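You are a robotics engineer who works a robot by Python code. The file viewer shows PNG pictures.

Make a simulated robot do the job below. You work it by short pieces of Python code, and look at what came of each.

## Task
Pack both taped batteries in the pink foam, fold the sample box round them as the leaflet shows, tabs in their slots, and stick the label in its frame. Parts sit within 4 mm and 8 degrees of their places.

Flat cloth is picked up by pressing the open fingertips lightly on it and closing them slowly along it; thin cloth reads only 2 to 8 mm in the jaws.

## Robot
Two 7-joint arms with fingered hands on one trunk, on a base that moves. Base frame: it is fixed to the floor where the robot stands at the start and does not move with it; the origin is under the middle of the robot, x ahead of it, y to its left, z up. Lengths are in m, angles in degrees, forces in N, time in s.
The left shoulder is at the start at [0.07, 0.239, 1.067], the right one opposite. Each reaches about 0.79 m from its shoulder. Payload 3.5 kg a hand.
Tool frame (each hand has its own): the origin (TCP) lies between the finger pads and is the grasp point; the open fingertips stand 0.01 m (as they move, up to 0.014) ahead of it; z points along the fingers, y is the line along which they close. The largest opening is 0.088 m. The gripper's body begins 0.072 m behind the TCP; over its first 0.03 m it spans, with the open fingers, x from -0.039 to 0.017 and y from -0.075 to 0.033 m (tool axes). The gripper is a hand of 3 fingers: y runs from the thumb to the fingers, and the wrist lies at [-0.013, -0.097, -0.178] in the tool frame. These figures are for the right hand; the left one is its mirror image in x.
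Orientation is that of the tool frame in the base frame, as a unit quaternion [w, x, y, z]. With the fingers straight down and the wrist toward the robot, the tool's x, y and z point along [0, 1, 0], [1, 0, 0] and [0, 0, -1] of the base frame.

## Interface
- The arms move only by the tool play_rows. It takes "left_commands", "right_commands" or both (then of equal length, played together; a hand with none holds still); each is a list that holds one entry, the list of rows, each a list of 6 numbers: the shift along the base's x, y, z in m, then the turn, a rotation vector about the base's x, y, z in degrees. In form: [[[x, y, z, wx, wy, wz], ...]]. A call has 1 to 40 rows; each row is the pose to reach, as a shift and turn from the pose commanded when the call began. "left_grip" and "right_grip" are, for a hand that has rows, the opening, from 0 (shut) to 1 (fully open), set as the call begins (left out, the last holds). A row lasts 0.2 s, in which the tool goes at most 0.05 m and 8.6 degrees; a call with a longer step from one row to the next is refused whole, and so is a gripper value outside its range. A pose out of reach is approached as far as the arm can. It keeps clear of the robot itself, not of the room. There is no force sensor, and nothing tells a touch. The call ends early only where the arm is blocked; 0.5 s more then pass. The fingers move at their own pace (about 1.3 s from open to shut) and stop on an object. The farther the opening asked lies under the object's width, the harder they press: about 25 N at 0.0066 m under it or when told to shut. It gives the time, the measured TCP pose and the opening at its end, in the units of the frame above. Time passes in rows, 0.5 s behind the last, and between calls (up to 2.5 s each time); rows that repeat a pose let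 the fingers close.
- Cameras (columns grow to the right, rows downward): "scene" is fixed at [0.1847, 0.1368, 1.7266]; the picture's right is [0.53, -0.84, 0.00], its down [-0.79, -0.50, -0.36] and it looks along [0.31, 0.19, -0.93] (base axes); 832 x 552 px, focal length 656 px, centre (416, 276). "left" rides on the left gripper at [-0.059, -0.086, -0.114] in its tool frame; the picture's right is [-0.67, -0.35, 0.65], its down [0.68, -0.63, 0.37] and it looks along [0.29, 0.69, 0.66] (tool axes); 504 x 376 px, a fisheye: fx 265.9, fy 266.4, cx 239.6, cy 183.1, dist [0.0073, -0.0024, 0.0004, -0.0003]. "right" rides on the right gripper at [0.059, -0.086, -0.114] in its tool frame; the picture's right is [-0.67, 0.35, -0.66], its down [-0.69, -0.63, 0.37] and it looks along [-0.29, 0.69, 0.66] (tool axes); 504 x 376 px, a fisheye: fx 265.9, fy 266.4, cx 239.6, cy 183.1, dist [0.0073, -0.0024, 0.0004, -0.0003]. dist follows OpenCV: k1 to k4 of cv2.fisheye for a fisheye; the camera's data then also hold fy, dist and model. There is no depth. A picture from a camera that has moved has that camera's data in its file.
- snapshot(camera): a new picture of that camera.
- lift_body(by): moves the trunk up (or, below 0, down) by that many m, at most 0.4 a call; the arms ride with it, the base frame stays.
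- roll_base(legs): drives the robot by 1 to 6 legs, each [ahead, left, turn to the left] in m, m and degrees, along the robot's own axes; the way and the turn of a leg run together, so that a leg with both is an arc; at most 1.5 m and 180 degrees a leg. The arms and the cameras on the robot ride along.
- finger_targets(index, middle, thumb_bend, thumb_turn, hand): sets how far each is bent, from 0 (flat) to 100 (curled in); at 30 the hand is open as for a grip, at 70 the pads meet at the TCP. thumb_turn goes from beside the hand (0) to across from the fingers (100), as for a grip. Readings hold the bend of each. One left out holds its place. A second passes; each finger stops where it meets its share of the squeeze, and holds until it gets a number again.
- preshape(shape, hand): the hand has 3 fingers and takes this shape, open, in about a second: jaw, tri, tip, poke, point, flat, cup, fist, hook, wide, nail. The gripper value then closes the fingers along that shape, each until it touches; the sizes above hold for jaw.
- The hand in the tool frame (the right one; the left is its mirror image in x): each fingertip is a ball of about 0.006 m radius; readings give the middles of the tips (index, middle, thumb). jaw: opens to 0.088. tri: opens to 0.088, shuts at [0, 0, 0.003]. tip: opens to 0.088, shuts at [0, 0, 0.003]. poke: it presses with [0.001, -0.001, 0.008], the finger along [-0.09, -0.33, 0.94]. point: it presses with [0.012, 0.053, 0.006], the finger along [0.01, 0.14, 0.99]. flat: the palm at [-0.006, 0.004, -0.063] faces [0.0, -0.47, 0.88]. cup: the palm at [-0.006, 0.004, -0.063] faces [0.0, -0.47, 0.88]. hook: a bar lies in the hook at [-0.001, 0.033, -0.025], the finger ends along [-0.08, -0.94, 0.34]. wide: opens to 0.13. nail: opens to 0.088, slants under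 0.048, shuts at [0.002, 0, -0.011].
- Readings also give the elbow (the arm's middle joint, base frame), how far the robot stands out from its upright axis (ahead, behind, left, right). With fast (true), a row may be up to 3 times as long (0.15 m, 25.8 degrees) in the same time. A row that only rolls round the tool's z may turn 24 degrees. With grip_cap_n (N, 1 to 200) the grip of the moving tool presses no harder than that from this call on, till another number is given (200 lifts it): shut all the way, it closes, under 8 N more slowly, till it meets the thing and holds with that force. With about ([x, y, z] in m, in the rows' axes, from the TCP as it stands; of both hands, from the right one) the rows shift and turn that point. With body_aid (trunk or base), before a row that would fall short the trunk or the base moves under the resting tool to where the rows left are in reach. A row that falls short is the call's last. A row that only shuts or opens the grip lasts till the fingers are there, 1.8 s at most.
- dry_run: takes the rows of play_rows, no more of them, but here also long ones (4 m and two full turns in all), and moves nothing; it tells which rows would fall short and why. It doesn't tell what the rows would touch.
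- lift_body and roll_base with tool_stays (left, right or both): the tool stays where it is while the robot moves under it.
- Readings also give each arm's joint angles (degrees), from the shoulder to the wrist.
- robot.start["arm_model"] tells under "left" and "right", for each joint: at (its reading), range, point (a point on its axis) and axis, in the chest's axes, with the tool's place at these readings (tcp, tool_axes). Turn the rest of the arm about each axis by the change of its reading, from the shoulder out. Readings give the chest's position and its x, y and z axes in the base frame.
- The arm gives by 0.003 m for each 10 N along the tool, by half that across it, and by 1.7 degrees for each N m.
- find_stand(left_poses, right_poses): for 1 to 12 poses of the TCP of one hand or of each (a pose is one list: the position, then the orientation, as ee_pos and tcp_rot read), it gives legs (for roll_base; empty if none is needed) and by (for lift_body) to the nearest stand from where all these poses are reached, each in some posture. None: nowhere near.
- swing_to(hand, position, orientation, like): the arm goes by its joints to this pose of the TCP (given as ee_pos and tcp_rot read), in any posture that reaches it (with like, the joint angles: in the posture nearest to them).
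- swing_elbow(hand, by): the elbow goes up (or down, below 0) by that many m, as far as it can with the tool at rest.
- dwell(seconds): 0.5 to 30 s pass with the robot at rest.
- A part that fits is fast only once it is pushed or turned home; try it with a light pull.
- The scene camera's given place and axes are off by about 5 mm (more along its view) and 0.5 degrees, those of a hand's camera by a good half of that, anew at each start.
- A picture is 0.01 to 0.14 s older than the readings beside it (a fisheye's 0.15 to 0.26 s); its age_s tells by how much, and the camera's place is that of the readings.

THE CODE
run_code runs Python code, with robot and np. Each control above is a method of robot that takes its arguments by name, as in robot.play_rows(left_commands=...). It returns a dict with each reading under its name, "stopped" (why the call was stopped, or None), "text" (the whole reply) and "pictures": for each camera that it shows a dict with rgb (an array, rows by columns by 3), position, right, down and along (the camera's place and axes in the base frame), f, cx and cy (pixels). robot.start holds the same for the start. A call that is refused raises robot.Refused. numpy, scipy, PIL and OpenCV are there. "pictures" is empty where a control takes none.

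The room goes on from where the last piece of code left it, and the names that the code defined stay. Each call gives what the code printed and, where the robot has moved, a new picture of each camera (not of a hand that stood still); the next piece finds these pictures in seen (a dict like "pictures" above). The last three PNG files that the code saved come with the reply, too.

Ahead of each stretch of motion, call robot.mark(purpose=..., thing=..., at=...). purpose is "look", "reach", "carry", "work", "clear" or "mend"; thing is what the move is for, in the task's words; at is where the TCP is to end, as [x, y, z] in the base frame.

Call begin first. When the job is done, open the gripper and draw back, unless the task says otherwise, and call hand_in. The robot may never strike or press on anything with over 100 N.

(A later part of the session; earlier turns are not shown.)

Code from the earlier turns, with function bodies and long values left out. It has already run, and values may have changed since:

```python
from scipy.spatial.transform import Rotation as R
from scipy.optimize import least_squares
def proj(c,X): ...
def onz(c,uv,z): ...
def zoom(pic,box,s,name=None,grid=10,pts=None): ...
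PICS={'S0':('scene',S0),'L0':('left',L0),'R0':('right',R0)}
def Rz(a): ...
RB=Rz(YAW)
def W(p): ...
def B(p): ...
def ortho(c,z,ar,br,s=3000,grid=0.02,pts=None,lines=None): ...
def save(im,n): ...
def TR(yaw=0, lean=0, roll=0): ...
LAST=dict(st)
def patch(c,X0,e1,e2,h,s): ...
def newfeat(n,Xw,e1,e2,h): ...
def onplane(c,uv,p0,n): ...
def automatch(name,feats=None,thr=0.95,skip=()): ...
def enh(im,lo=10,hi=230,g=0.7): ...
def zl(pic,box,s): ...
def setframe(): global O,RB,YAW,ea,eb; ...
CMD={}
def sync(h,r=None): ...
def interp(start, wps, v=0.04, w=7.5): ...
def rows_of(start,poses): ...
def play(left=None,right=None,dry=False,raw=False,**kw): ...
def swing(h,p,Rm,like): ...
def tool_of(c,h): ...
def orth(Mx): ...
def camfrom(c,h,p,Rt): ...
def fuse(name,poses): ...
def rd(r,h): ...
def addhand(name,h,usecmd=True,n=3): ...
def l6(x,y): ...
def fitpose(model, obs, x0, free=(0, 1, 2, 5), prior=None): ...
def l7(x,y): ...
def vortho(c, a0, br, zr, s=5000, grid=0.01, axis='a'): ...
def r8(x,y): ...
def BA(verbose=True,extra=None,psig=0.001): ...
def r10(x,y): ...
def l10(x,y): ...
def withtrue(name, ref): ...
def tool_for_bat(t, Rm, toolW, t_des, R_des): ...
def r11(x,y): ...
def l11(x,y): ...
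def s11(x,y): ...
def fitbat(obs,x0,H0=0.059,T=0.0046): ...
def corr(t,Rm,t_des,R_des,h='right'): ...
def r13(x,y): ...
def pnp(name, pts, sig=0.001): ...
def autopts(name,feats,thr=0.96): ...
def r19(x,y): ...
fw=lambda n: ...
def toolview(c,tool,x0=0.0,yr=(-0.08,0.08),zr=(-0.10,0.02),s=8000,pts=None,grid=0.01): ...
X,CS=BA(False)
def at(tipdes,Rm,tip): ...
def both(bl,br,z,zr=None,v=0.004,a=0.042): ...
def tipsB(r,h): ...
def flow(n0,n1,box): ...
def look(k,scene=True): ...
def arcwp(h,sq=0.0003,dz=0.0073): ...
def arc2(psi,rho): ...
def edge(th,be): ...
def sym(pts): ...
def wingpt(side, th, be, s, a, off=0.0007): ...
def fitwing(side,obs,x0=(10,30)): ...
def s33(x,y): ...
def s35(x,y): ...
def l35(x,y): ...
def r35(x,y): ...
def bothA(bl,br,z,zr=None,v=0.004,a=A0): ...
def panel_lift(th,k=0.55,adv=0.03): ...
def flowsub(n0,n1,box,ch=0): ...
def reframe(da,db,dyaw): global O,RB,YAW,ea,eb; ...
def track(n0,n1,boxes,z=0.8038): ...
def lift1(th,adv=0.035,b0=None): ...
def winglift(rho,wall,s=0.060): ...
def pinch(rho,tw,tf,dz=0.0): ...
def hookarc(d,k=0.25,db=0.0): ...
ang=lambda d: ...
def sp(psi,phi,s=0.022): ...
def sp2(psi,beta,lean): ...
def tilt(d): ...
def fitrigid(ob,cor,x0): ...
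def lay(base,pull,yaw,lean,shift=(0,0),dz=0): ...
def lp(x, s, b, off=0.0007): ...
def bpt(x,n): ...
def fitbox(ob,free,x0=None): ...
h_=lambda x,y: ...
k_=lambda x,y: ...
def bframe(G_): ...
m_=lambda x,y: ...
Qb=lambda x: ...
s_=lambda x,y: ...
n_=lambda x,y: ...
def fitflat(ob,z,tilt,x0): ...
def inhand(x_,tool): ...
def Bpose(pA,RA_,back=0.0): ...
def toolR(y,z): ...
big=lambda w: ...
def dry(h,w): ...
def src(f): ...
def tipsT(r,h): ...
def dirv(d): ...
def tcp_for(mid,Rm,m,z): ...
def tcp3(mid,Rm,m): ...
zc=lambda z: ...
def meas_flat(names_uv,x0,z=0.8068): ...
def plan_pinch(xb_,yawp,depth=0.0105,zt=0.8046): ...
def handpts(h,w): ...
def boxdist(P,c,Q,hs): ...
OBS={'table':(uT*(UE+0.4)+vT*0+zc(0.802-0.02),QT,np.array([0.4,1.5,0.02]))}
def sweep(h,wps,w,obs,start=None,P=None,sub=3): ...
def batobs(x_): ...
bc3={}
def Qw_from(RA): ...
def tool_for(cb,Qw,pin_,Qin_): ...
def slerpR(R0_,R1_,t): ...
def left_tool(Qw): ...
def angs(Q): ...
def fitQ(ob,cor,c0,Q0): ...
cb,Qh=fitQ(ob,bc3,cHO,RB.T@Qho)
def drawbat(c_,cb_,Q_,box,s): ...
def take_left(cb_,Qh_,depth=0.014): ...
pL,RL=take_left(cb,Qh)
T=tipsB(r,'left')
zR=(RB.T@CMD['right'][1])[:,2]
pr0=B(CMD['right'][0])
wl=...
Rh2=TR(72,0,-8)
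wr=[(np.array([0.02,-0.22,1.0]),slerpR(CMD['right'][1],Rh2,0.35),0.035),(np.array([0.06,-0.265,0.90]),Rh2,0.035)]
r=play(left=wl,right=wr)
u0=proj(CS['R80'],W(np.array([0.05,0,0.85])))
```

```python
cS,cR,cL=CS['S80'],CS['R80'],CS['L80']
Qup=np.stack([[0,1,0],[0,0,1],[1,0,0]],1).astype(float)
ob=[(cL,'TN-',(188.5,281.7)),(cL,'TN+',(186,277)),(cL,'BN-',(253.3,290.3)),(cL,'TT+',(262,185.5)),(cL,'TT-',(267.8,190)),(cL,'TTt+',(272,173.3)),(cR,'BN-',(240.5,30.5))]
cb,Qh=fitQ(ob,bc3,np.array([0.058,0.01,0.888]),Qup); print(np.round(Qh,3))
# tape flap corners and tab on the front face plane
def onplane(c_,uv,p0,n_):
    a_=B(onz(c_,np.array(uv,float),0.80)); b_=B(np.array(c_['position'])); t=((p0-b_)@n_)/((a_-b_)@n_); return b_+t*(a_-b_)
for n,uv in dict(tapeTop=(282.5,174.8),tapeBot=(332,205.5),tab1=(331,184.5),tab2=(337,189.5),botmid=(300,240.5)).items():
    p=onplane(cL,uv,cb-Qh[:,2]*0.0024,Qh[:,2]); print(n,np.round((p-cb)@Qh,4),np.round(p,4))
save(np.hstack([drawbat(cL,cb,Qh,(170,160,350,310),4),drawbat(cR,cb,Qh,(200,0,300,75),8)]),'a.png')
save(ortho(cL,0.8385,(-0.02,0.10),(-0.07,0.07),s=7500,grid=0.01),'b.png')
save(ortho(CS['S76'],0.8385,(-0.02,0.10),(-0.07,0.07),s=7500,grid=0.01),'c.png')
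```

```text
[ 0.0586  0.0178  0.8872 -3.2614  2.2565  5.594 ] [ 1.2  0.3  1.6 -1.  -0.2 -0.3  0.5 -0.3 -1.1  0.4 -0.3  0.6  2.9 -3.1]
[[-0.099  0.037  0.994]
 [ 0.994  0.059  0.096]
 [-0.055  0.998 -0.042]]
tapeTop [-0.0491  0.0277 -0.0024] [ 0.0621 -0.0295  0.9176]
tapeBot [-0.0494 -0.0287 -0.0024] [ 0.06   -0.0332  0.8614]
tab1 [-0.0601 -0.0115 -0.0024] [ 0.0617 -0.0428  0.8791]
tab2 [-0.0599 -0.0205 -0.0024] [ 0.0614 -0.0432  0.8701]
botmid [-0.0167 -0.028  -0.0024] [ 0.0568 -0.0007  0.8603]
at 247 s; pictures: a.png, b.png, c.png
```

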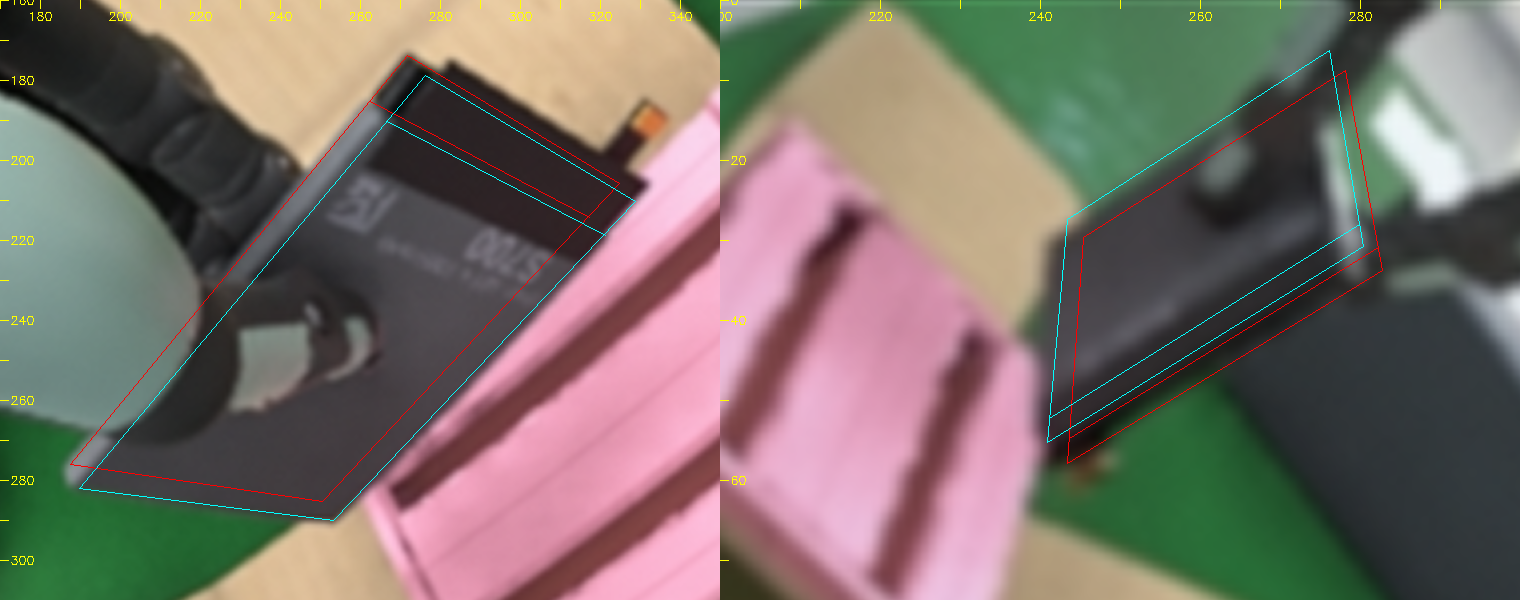

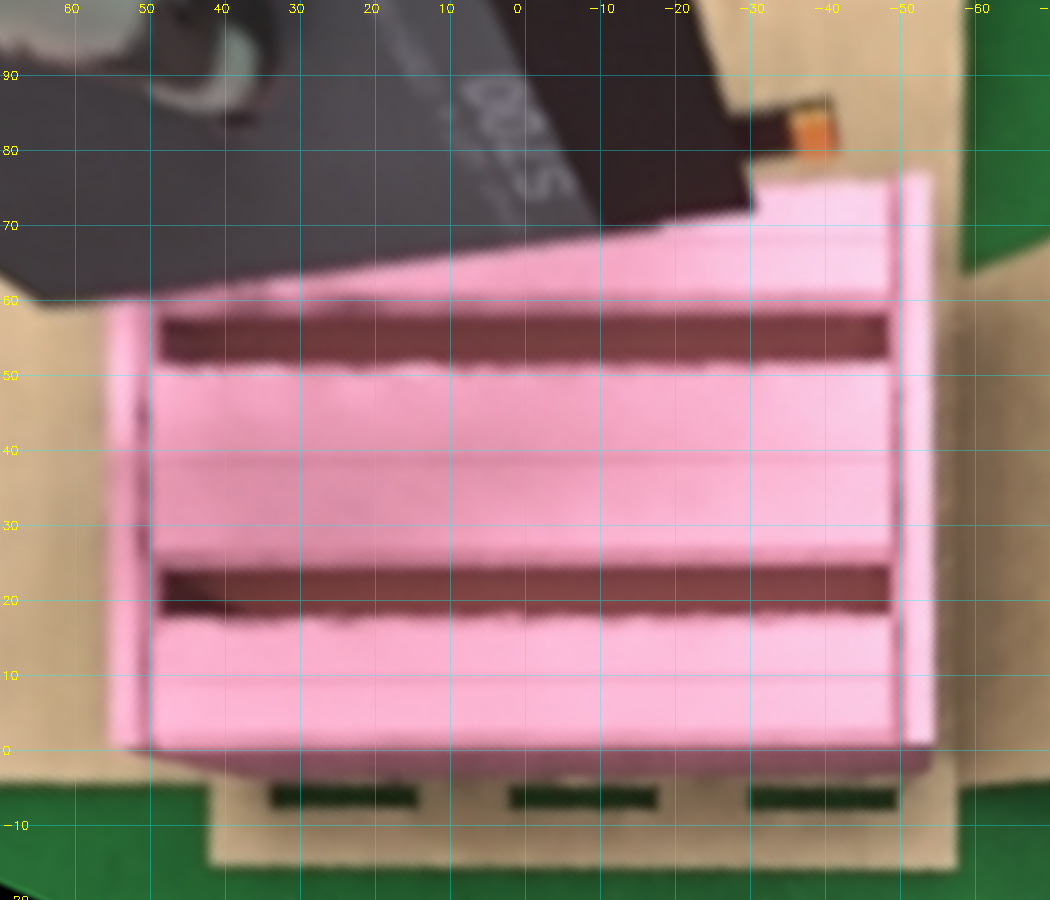

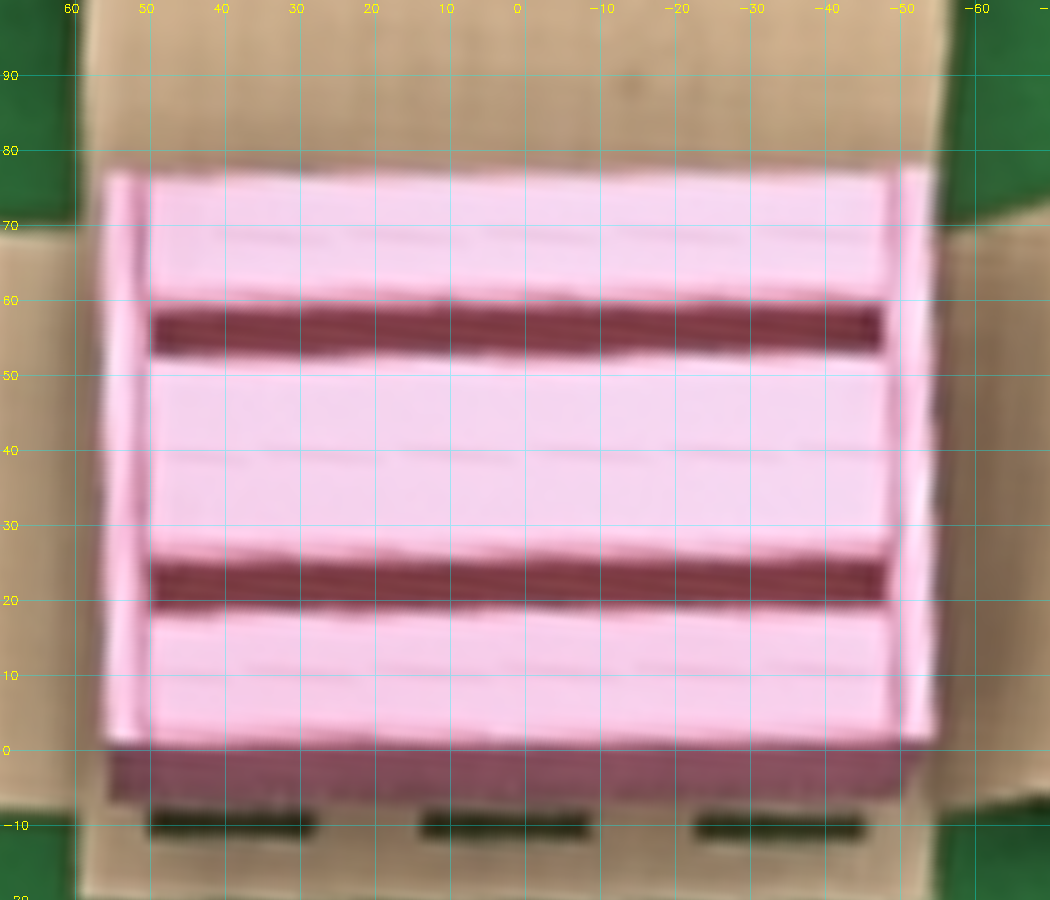

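```python
print(np.round(tipsT(LAST,'left'),4))
save(np.hstack([zoom(cL,(175,260,265,305),8,grid=5),zoom(cL,(250,165,340,210),8,grid=5)]),'a.png')
F=np.array([[0.0005,0.0555,0.8385],[0.001,-0.0547,0.8385],[0.0772,-0.0547,0.8385],[0.076,0.0555,0.8385],[0.0555,0.049,0.837],[0.0555,-0.0485,0.837],[0.0218,0.049,0.837],[0.0218,-0.0485,0.837]])
im=zoom(cR,(180,0,295,100),9,grid=5,pts=list(proj(cR,W(F)))+list(proj(cR,W(tipsB(LAST,'left')))))
im=np.clip(255*(im/255.)**0.6,0,255).astype(np.uint8)
save(im,'b.png')
```

```text
[[-0.003   0.0051  0.0034]
 [ 0.011   0.005   0.0035]
 [ 0.0005 -0.0048  0.0022]]
at 247 s; pictures: a.png, b.png
```

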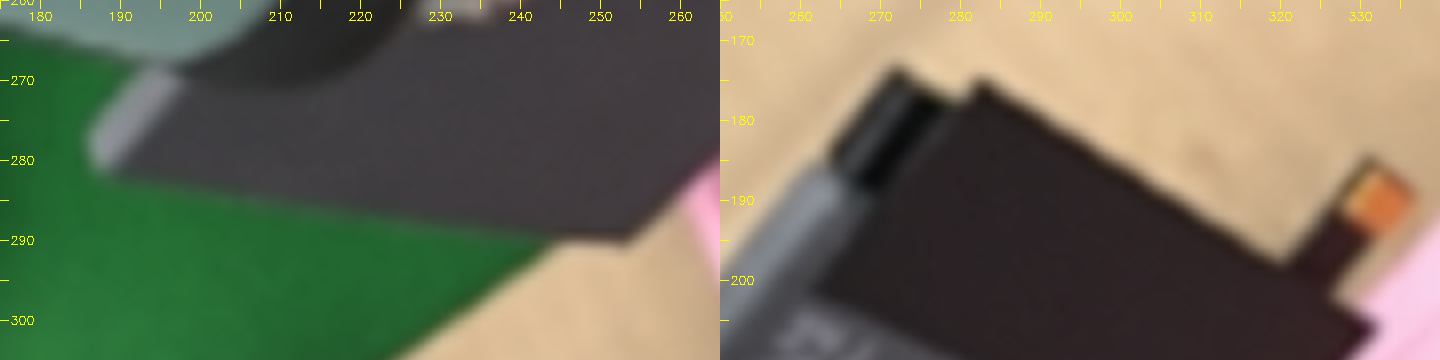

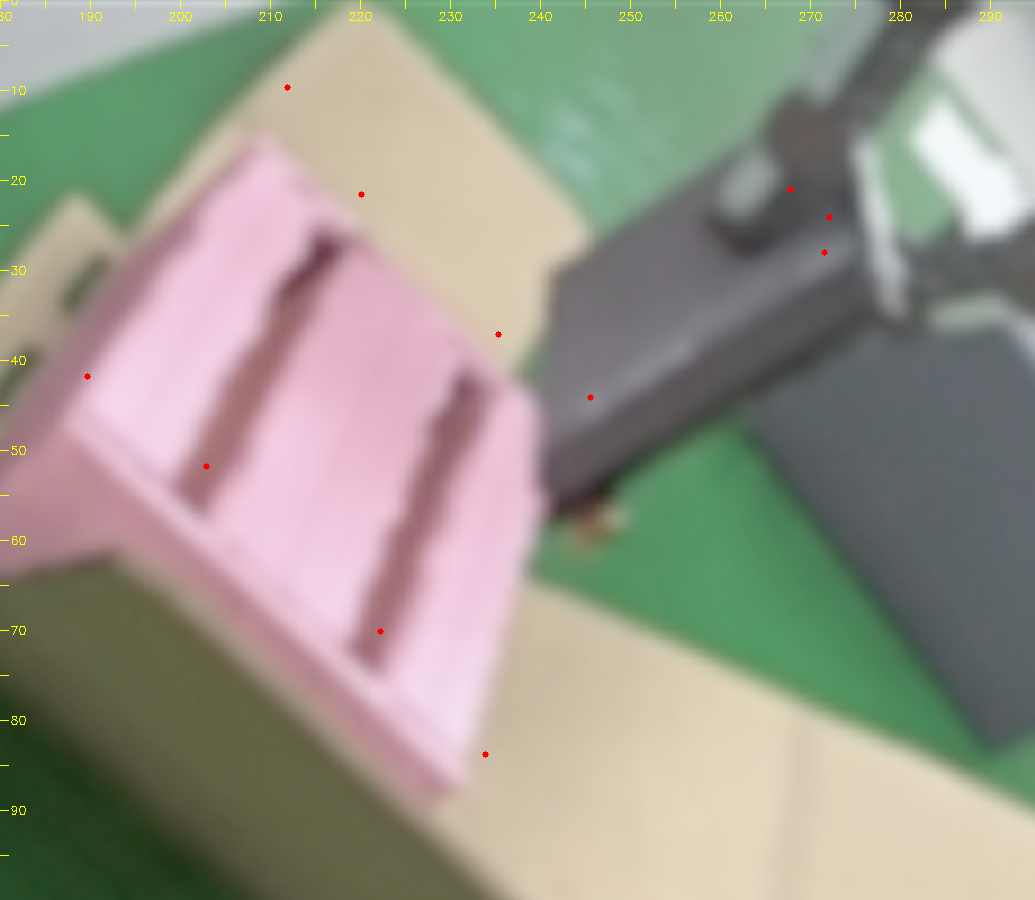

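```python
bc3['FT']=np.array([-0.0494,0.0282,-0.0024]); bc3['FB']=np.array([-0.0494,-0.0282,-0.0024])
def fitheld(ob,c0,Q0,tool,ypl=0.0,wpl=1500,verbose=True):
    pt=B(tool[0])+RB.T@tool[1]@np.array([0,ypl,0.003])
    def res(x):
        Q=R.from_rotvec(np.radians(x[3:])).as_matrix()@Q0
        return np.concatenate([(proj(o[0],W(x[:3]+Q@np.array(bc3[o[1]])))-np.array(o[2]))*(o[3] if len(o)>3 else 1) for o in ob]+[[wpl*(pt-x[:3])@Q[:,2]]])
    s=least_squares(res,np.r_[c0,0,0,0],x_scale=[.001]*3+[1]*3)
    if verbose: print(np.round(s.x,4),np.round(s.fun,1))
    return s.x[:3],R.from_rotvec(np.radians(s.x[3:])).as_matrix()@Q0
obL=[(cL,'TN-',(188.0,282.0)),(cL,'TN+',(185.5,277)),(cL,'BN-',(253.2,290.8)),(cL,'TT+',(262.5,185.3)),(cL,'TT-',(268.3,190)),(cL,'TTt+',(272,173.0)),(cL,'FT',(282.3,174.5),0.7),(cL,'FB',(332.5,205.8),0.7)]
obR=[(cR,'BN-',(243.8,25.9),0.7),(cR,'FB',(243.3,53.5),0.5)]
for ob in (obL,obL+obR):
    cb,Qh=fitheld(ob,np.array([0.058,0.01,0.888]),Qup,cL['tool'])
    print('   BN',np.round(cb+Qh@np.array([0.0378,-0.0295,0]),4),'BT',np.round(cb+Qh@np.array([-0.0456,-0.0295,0]),4))
pinL,QinL=inhand(np.r_[cb,angs(Qh)],cL['tool']); print(np.round(pinL,4)); print(np.round(QinL,3))
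```

```text
[ 0.0569  0.017   0.8894 -3.154   2.2708  5.0979] [ 0.1  0.6  0.5 -0.4 -0.6  0.   0.3 -0.4 -1.2  0.3  0.3  0.4  0.6 -0.7  0.4 -0.1 -0.1]
   BN [0.0524 0.0529 0.858 ] BT [ 0.0599 -0.03    0.8624]
[ 0.0569  0.017   0.8895 -3.2049  2.2383  5.0528] [-0.   0.7  0.5 -0.4 -0.6  0.   0.3 -0.4 -1.3  0.3  0.2  0.4  0.6 -0.7  0.5 -0.1  0.1  0.1 -0.8  0.5  0. ]
   BN [0.0524 0.0529 0.8581] BT [ 0.0598 -0.0301  0.8626]
[ 0.0084 -0.0013  0.0164]
[[ 0.994  0.057  0.089]
 [-0.091  0.035  0.995]
 [ 0.053 -0.998  0.04 ]]
at 247 s; pictures: none, as the robot has not moved
```

```python
def aim_left(cdes,Qdes,cb_,Qh_):
    # command that moves the held battery from (cb_,Qh_) to (cdes,Qdes)
    dQ=Qdes@Qh_.T; p=B(CMD['left'][0]); Rb=RB.T@CMD['left'][1]
    return np.array(cdes)+dQ@(p-cb_),RB@dQ@Rb
Qs=Rz(0.2)@Qup
p_,R_=aim_left((0.0555,0.0097,0.871),Qs,cb,Qh); print(np.round(p_,4))
r=play(left=[(p_,R_,0.01)])
look(81)
cL=CS['L81']
save(zoom(cL,(170,140,400,340),4.8),'a.png')
save(ortho(cL,0.8385,(0.0,0.10),(-0.07,0.07),s=7500,grid=0.01),'b.png')
save(zoom(CS['R81'],(180,0,295,100),9,grid=5),'c.png')
```

```text
[ 0.0552 -0.0002  0.886 ]
t 248.6 stopped None
left [ 0.0555 -0.0006  0.886 ] y [ 0.996 -0.083  0.038] z [ 0.043  0.056 -0.997] w 0.0 q [58.2, 19.9, -40.7, 116.4, 71.8, -142.8, 110.3]
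right [ 0.0612 -0.2654  0.8997] y [0.309 0.951 0.004] z [ 0.129 -0.038 -0.991] w 0.0389 q [80.4, 88.6, -75.9, 114.9, -82.8, 46.4, 130.4]
   left meas-cmd mm [ 0.3 -0.4  0. ] deg [ 0.12 -0.08  0.18]
L81 tool [ 0.0557 -0.0004  0.8866] dev mm [[0.6, -0.0, 1.3], [-0.1, -0.2, -0.6], [-0.4, 0.2, -0.7]] [[0.02, -0.13, -0.06], [0.05, 0.02, 0.12], [-0.07, 0.1, -0.06]]
R81 tool [ 0.0607 -0.2647  0.8995] dev mm [[0.2, 1.1, -0.7], [0.5, -0.8, 0.2], [-0.7, -0.3, 0.5]] [[0.18, 0.09, 0.07], [0.07, 0.05, -0.04], [-0.25, -0.14, -0.03]]
at 249 s; pictures: scene, left, a.png, b.png, c.png
```

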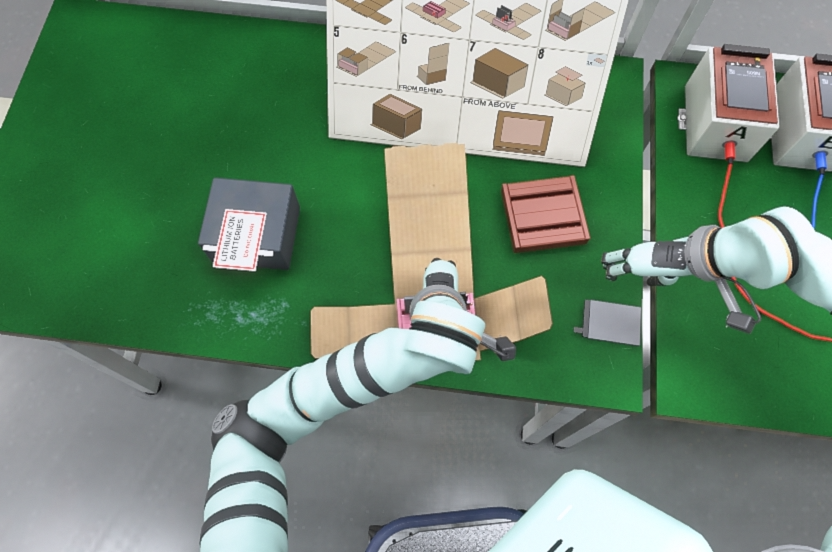

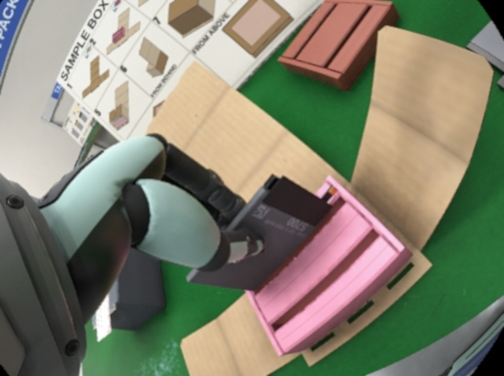

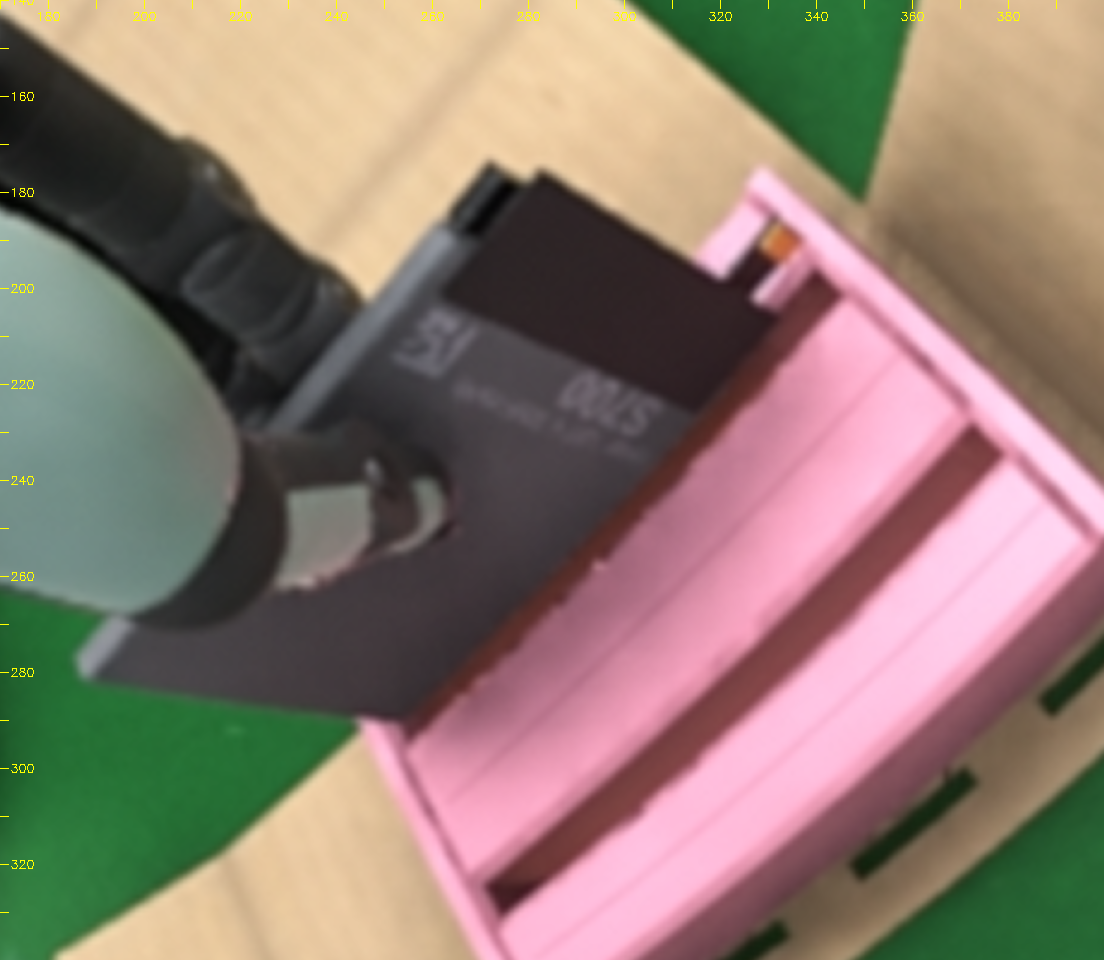

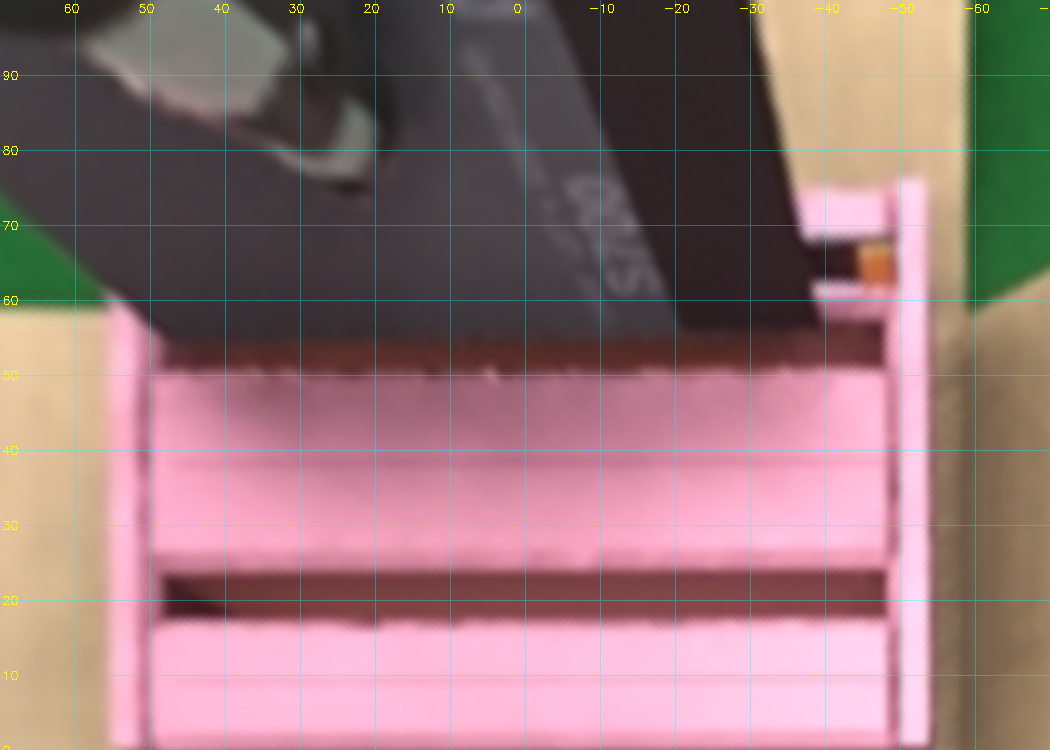

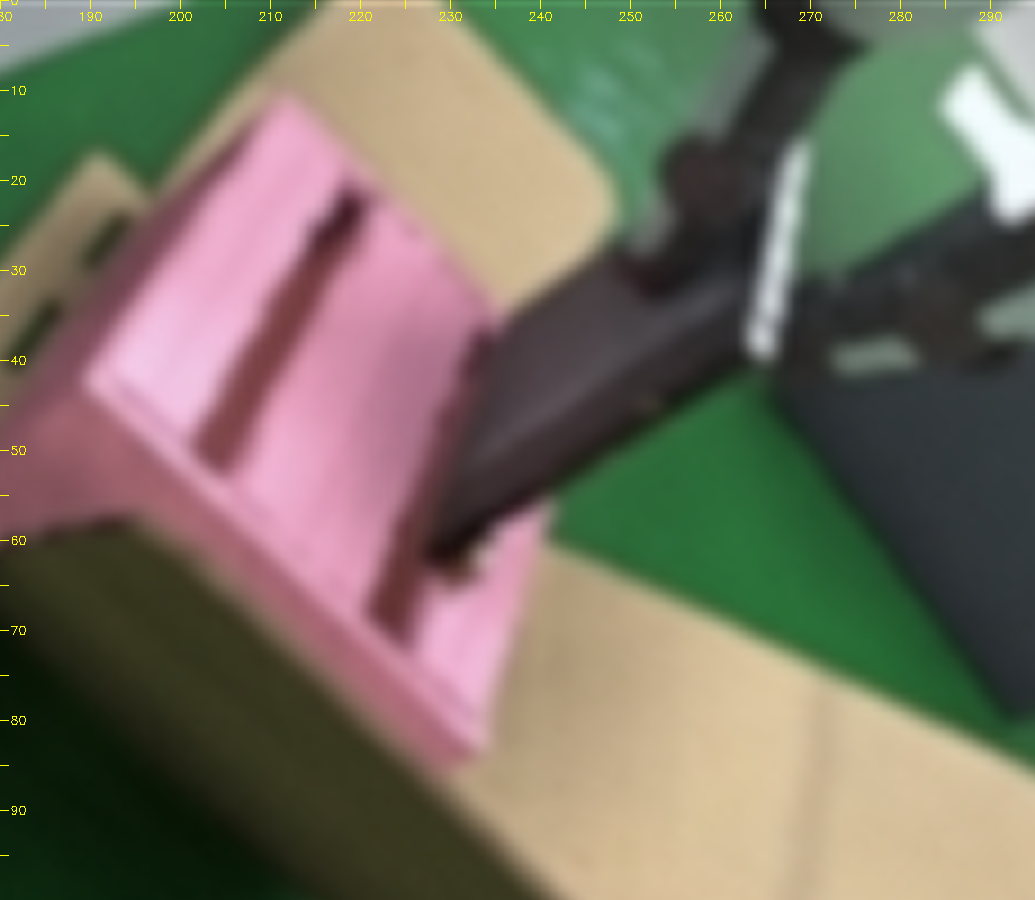

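```python
look(82)
cL=CS['L82']
save(ortho(cL,0.8385,(0.03,0.08),(-0.06,0.06),s=10000,grid=0.005),'b.png')
print(LAST.get('clock'),PICS['L82'][1].get('age_s'))
```

```text
L82 tool [ 0.0557 -0.0004  0.8866] dev mm [[0.6, -0.0, 1.3], [-0.1, -0.2, -0.6], [-0.4, 0.2, -0.7]] [[0.02, -0.13, -0.06], [0.05, 0.02, 0.12], [-0.07, 0.1, -0.06]]
R82 tool [ 0.0607 -0.2647  0.8995] dev mm [[0.2, 1.1, -0.7], [0.5, -0.8, 0.2], [-0.7, -0.3, 0.5]] [[0.18, 0.09, 0.07], [0.07, 0.05, -0.04], [-0.25, -0.14, -0.03]]
248.6 0.181
at 249 s; pictures: b.png
```

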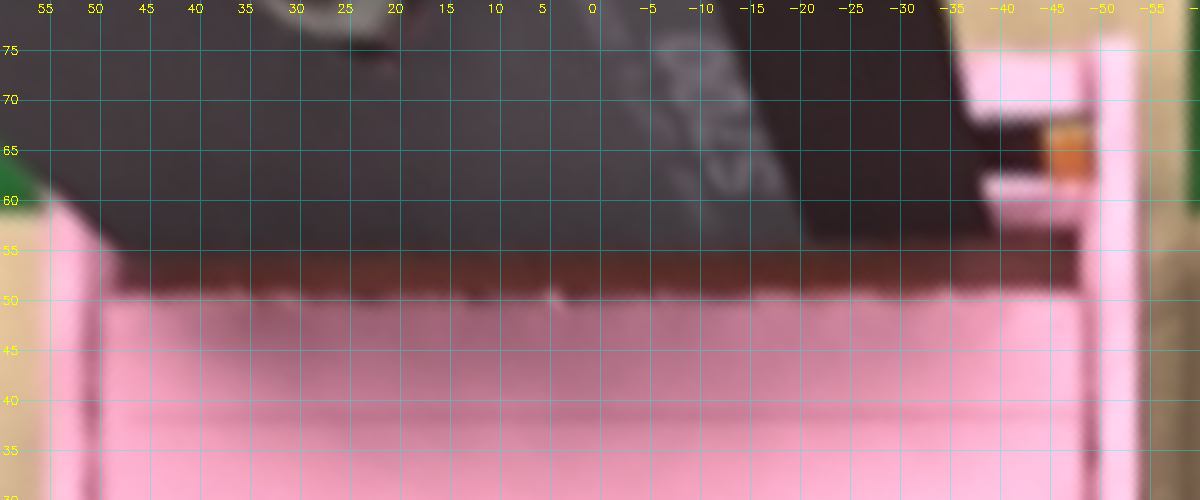

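```python
cnow=np.array([0.0555,0.0097,0.871])
p_,R_=aim_left(cnow+np.array([-0.001,0.0015,0]),Rz(-0.9)@Qs,cnow,Qs)
r=play(left=[(p_-zc(0.001),R_),(p_-zc(0.013),None,0.004)])
look(83)
cL=CS['L83']
save(zoom(cL,(170,140,400,340),4.8),'a.png')
save(ortho(cL,0.8385,(-0.01,0.09),(-0.07,0.07),s=7500,grid=0.01),'b.png')
```

```text
t 249.8 stopped None
left [0.0541 0.0017 0.8724] y [ 0.994 -0.1    0.039] z [ 0.045  0.052 -0.998] w 0.0 q [56.8, 21.1, -42.0, 116.6, 68.2, -137.9, 106.8]
right [ 0.0612 -0.2654  0.8996] y [0.309 0.951 0.002] z [ 0.128 -0.039 -0.991] w 0.0389 q [80.4, 88.6, -75.9, 114.9, -82.8, 46.4, 130.4]
   left meas-cmd mm [ 0.   0.4 -0.6] deg [-0.07 -0.15  0.05]
L83 tool [0.0547 0.0019 0.8731] dev mm [[1.3, 0.8, 0.9], [-0.6, -0.2, -0.7], [-0.7, -0.6, -0.2]] [[0.13, -0.08, -0.05], [-0.1, -0.03, 0.05], [-0.03, 0.11, 0.0]]
R83 tool [ 0.0607 -0.2647  0.8995] dev mm [[0.2, 1.1, -0.6], [0.5, -0.8, 0.1], [-0.7, -0.3, 0.5]] [[0.21, 0.07, 0.07], [0.0, 0.09, -0.05], [-0.21, -0.16, -0.03]]
at 250 s; pictures: scene, left, a.png, b.png
```

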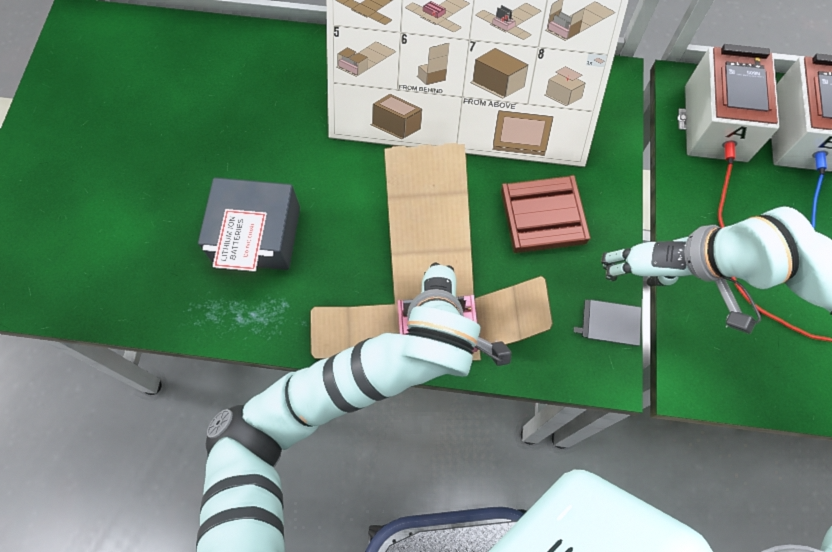

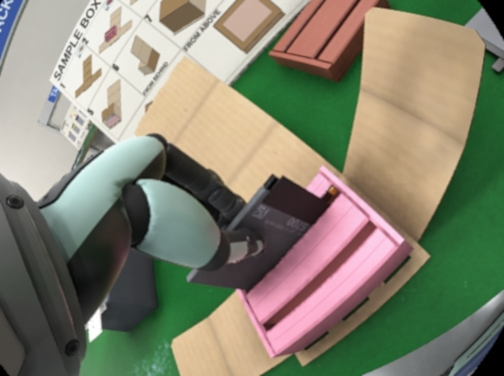

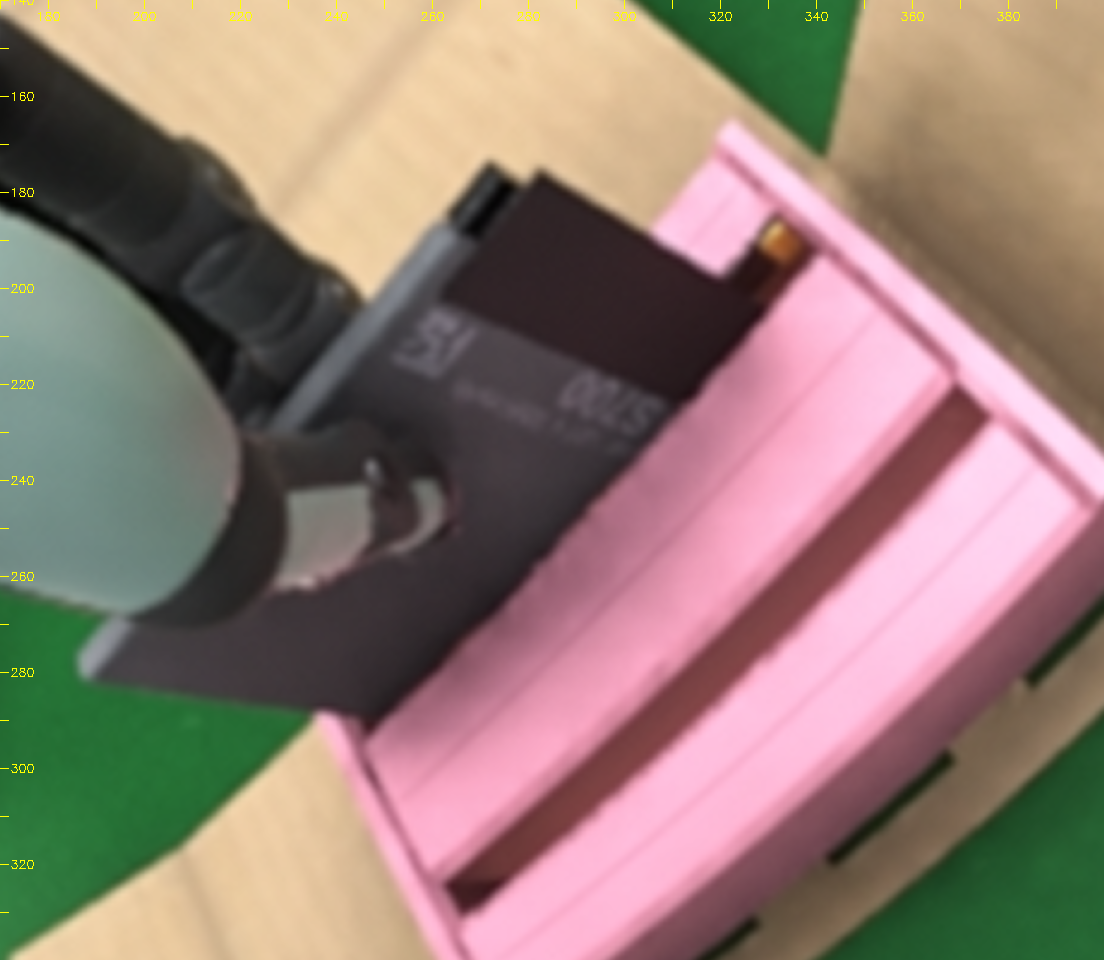

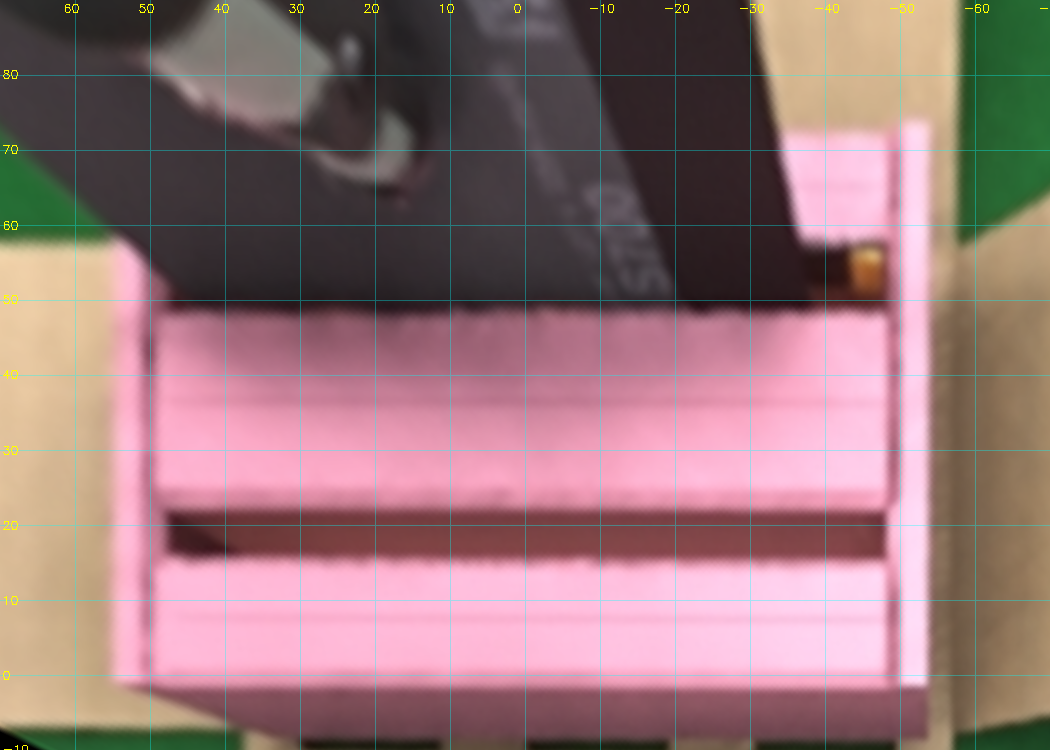

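```python
look(84)
A_=zoom(CS['S76'],(385,280,490,370),5.5);B2=zoom(CS['S84'],(385,280,490,370),5.5)
save(np.hstack([A_,B2]),'a.png')
A_=zoom(CS['R82'],(170,0,260,100),7);B2=zoom(CS['R84'],(170,0,260,100),7)
save(np.hstack([A_,B2]),'b.png')
save(np.vstack([ortho(CS[n],0.8038,(-0.025,0.015),(-0.07,0.07),s=8000,grid=0.005) for n in('L80','L82','L84')]),'c.png')
```

```text
L84 tool [0.0547 0.0019 0.8731] dev mm [[1.3, 0.8, 0.9], [-0.6, -0.2, -0.7], [-0.7, -0.6, -0.2]] [[0.13, -0.08, -0.05], [-0.1, -0.03, 0.05], [-0.03, 0.11, 0.0]]
R84 tool [ 0.0607 -0.2647  0.8995] dev mm [[0.2, 1.1, -0.6], [0.5, -0.8, 0.1], [-0.7, -0.3, 0.5]] [[0.21, 0.07, 0.07], [0.0, 0.09, -0.05], [-0.21, -0.16, -0.03]]
at 250 s; pictures: a.png, b.png, c.png
```

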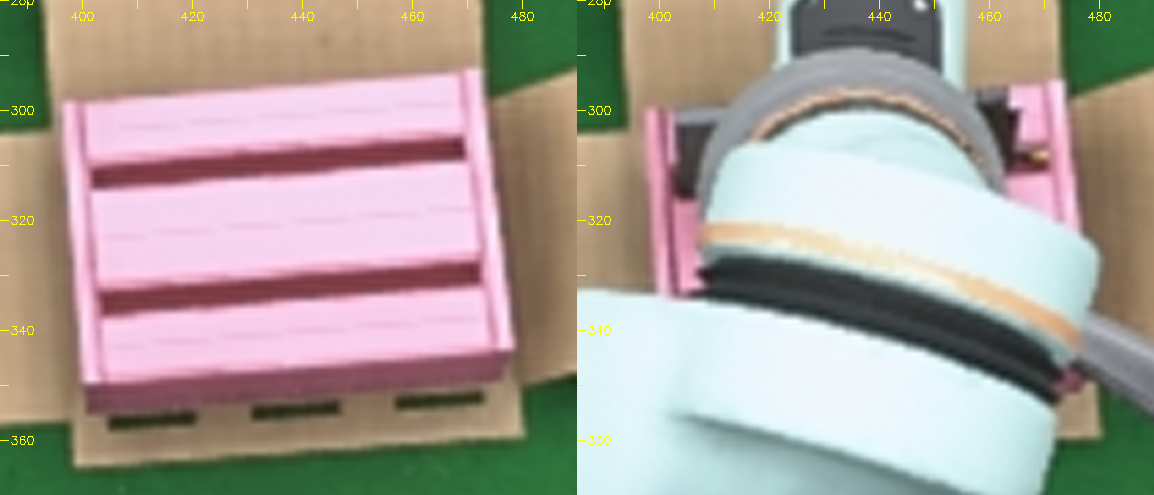

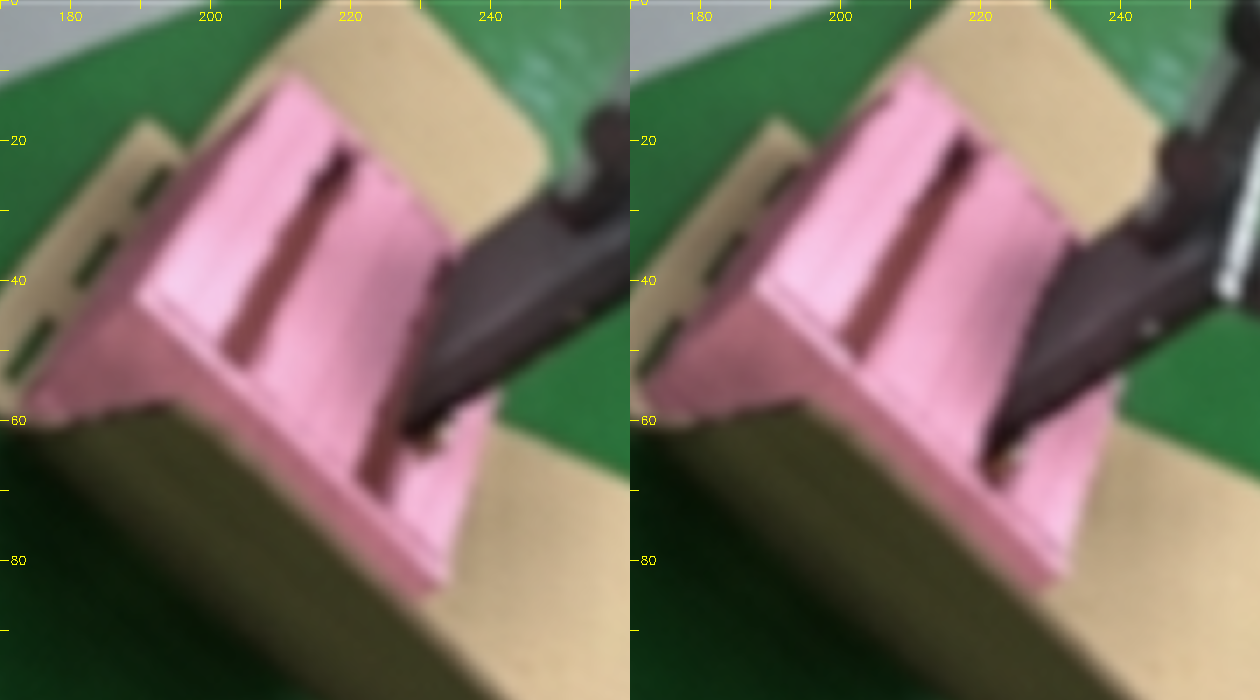

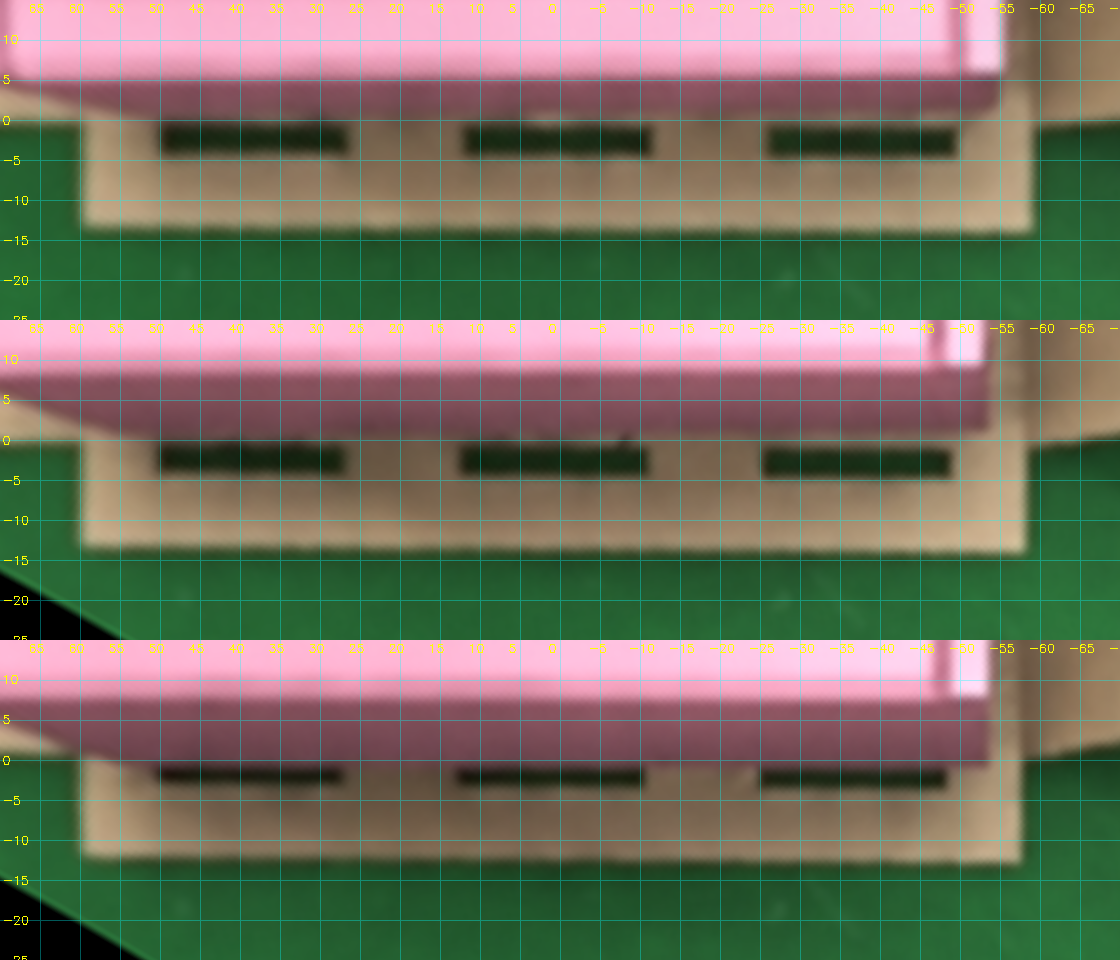

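```python
p0=B(CMD['left'][0])
r=play(left=[(p0+np.array([0.002,0,-0.008]),None,0.005),(p0+np.array([0.0038,0,-0.015]),None,0.004),(p0+np.array([0.004,0,-0.0165]),None,0.002)])
look(85)
cL=CS['L85']
save(zoom(cL,(170,140,400,340),4.8),'a.png')
save(np.vstack([ortho(CS[n],0.8038,(-0.025,0.015),(-0.07,0.07),s=8000,grid=0.005) for n in('L82','L84','L85')]),'c.png')
A_=zoom(CS['S76'],(385,280,490,370),5.5);B2=zoom(CS['S85'],(385,280,490,370),5.5)
save(np.hstack([A_,B2]),'b.png')
```

```text
t 251.1 stopped None
left [0.0568 0.002  0.8557] y [ 0.994 -0.1    0.039] z [ 0.045  0.052 -0.998] w 0.0 q [55.8, 22.0, -43.7, 115.2, 63.8, -132.4, 103.8]
right [ 0.0613 -0.2655  0.8996] y [0.309 0.951 0.004] z [ 0.129 -0.038 -0.991] w 0.0389 q [80.4, 88.6, -75.9, 114.9, -82.8, 46.4, 130.4]
   left meas-cmd mm [-1.3  0.6 -0.8] deg [-0.07 -0.15  0.05]
L85 tool [0.0578 0.0017 0.8567] dev mm [[0.7, 0.2, 1.2], [-1.0, 0.2, -1.0], [0.3, -0.4, -0.2]] [[0.17, 0.01, -0.11], [-0.12, -0.08, 0.08], [-0.05, 0.07, 0.03]]
R85 tool [ 0.0607 -0.2647  0.8995] dev mm [[0.1, 1.1, -0.7], [0.6, -0.8, 0.1], [-0.7, -0.3, 0.5]] [[0.18, 0.1, 0.07], [0.07, 0.05, -0.04], [-0.25, -0.15, -0.03]]
at 251 s; pictures: scene, left, a.png, c.png, b.png
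```

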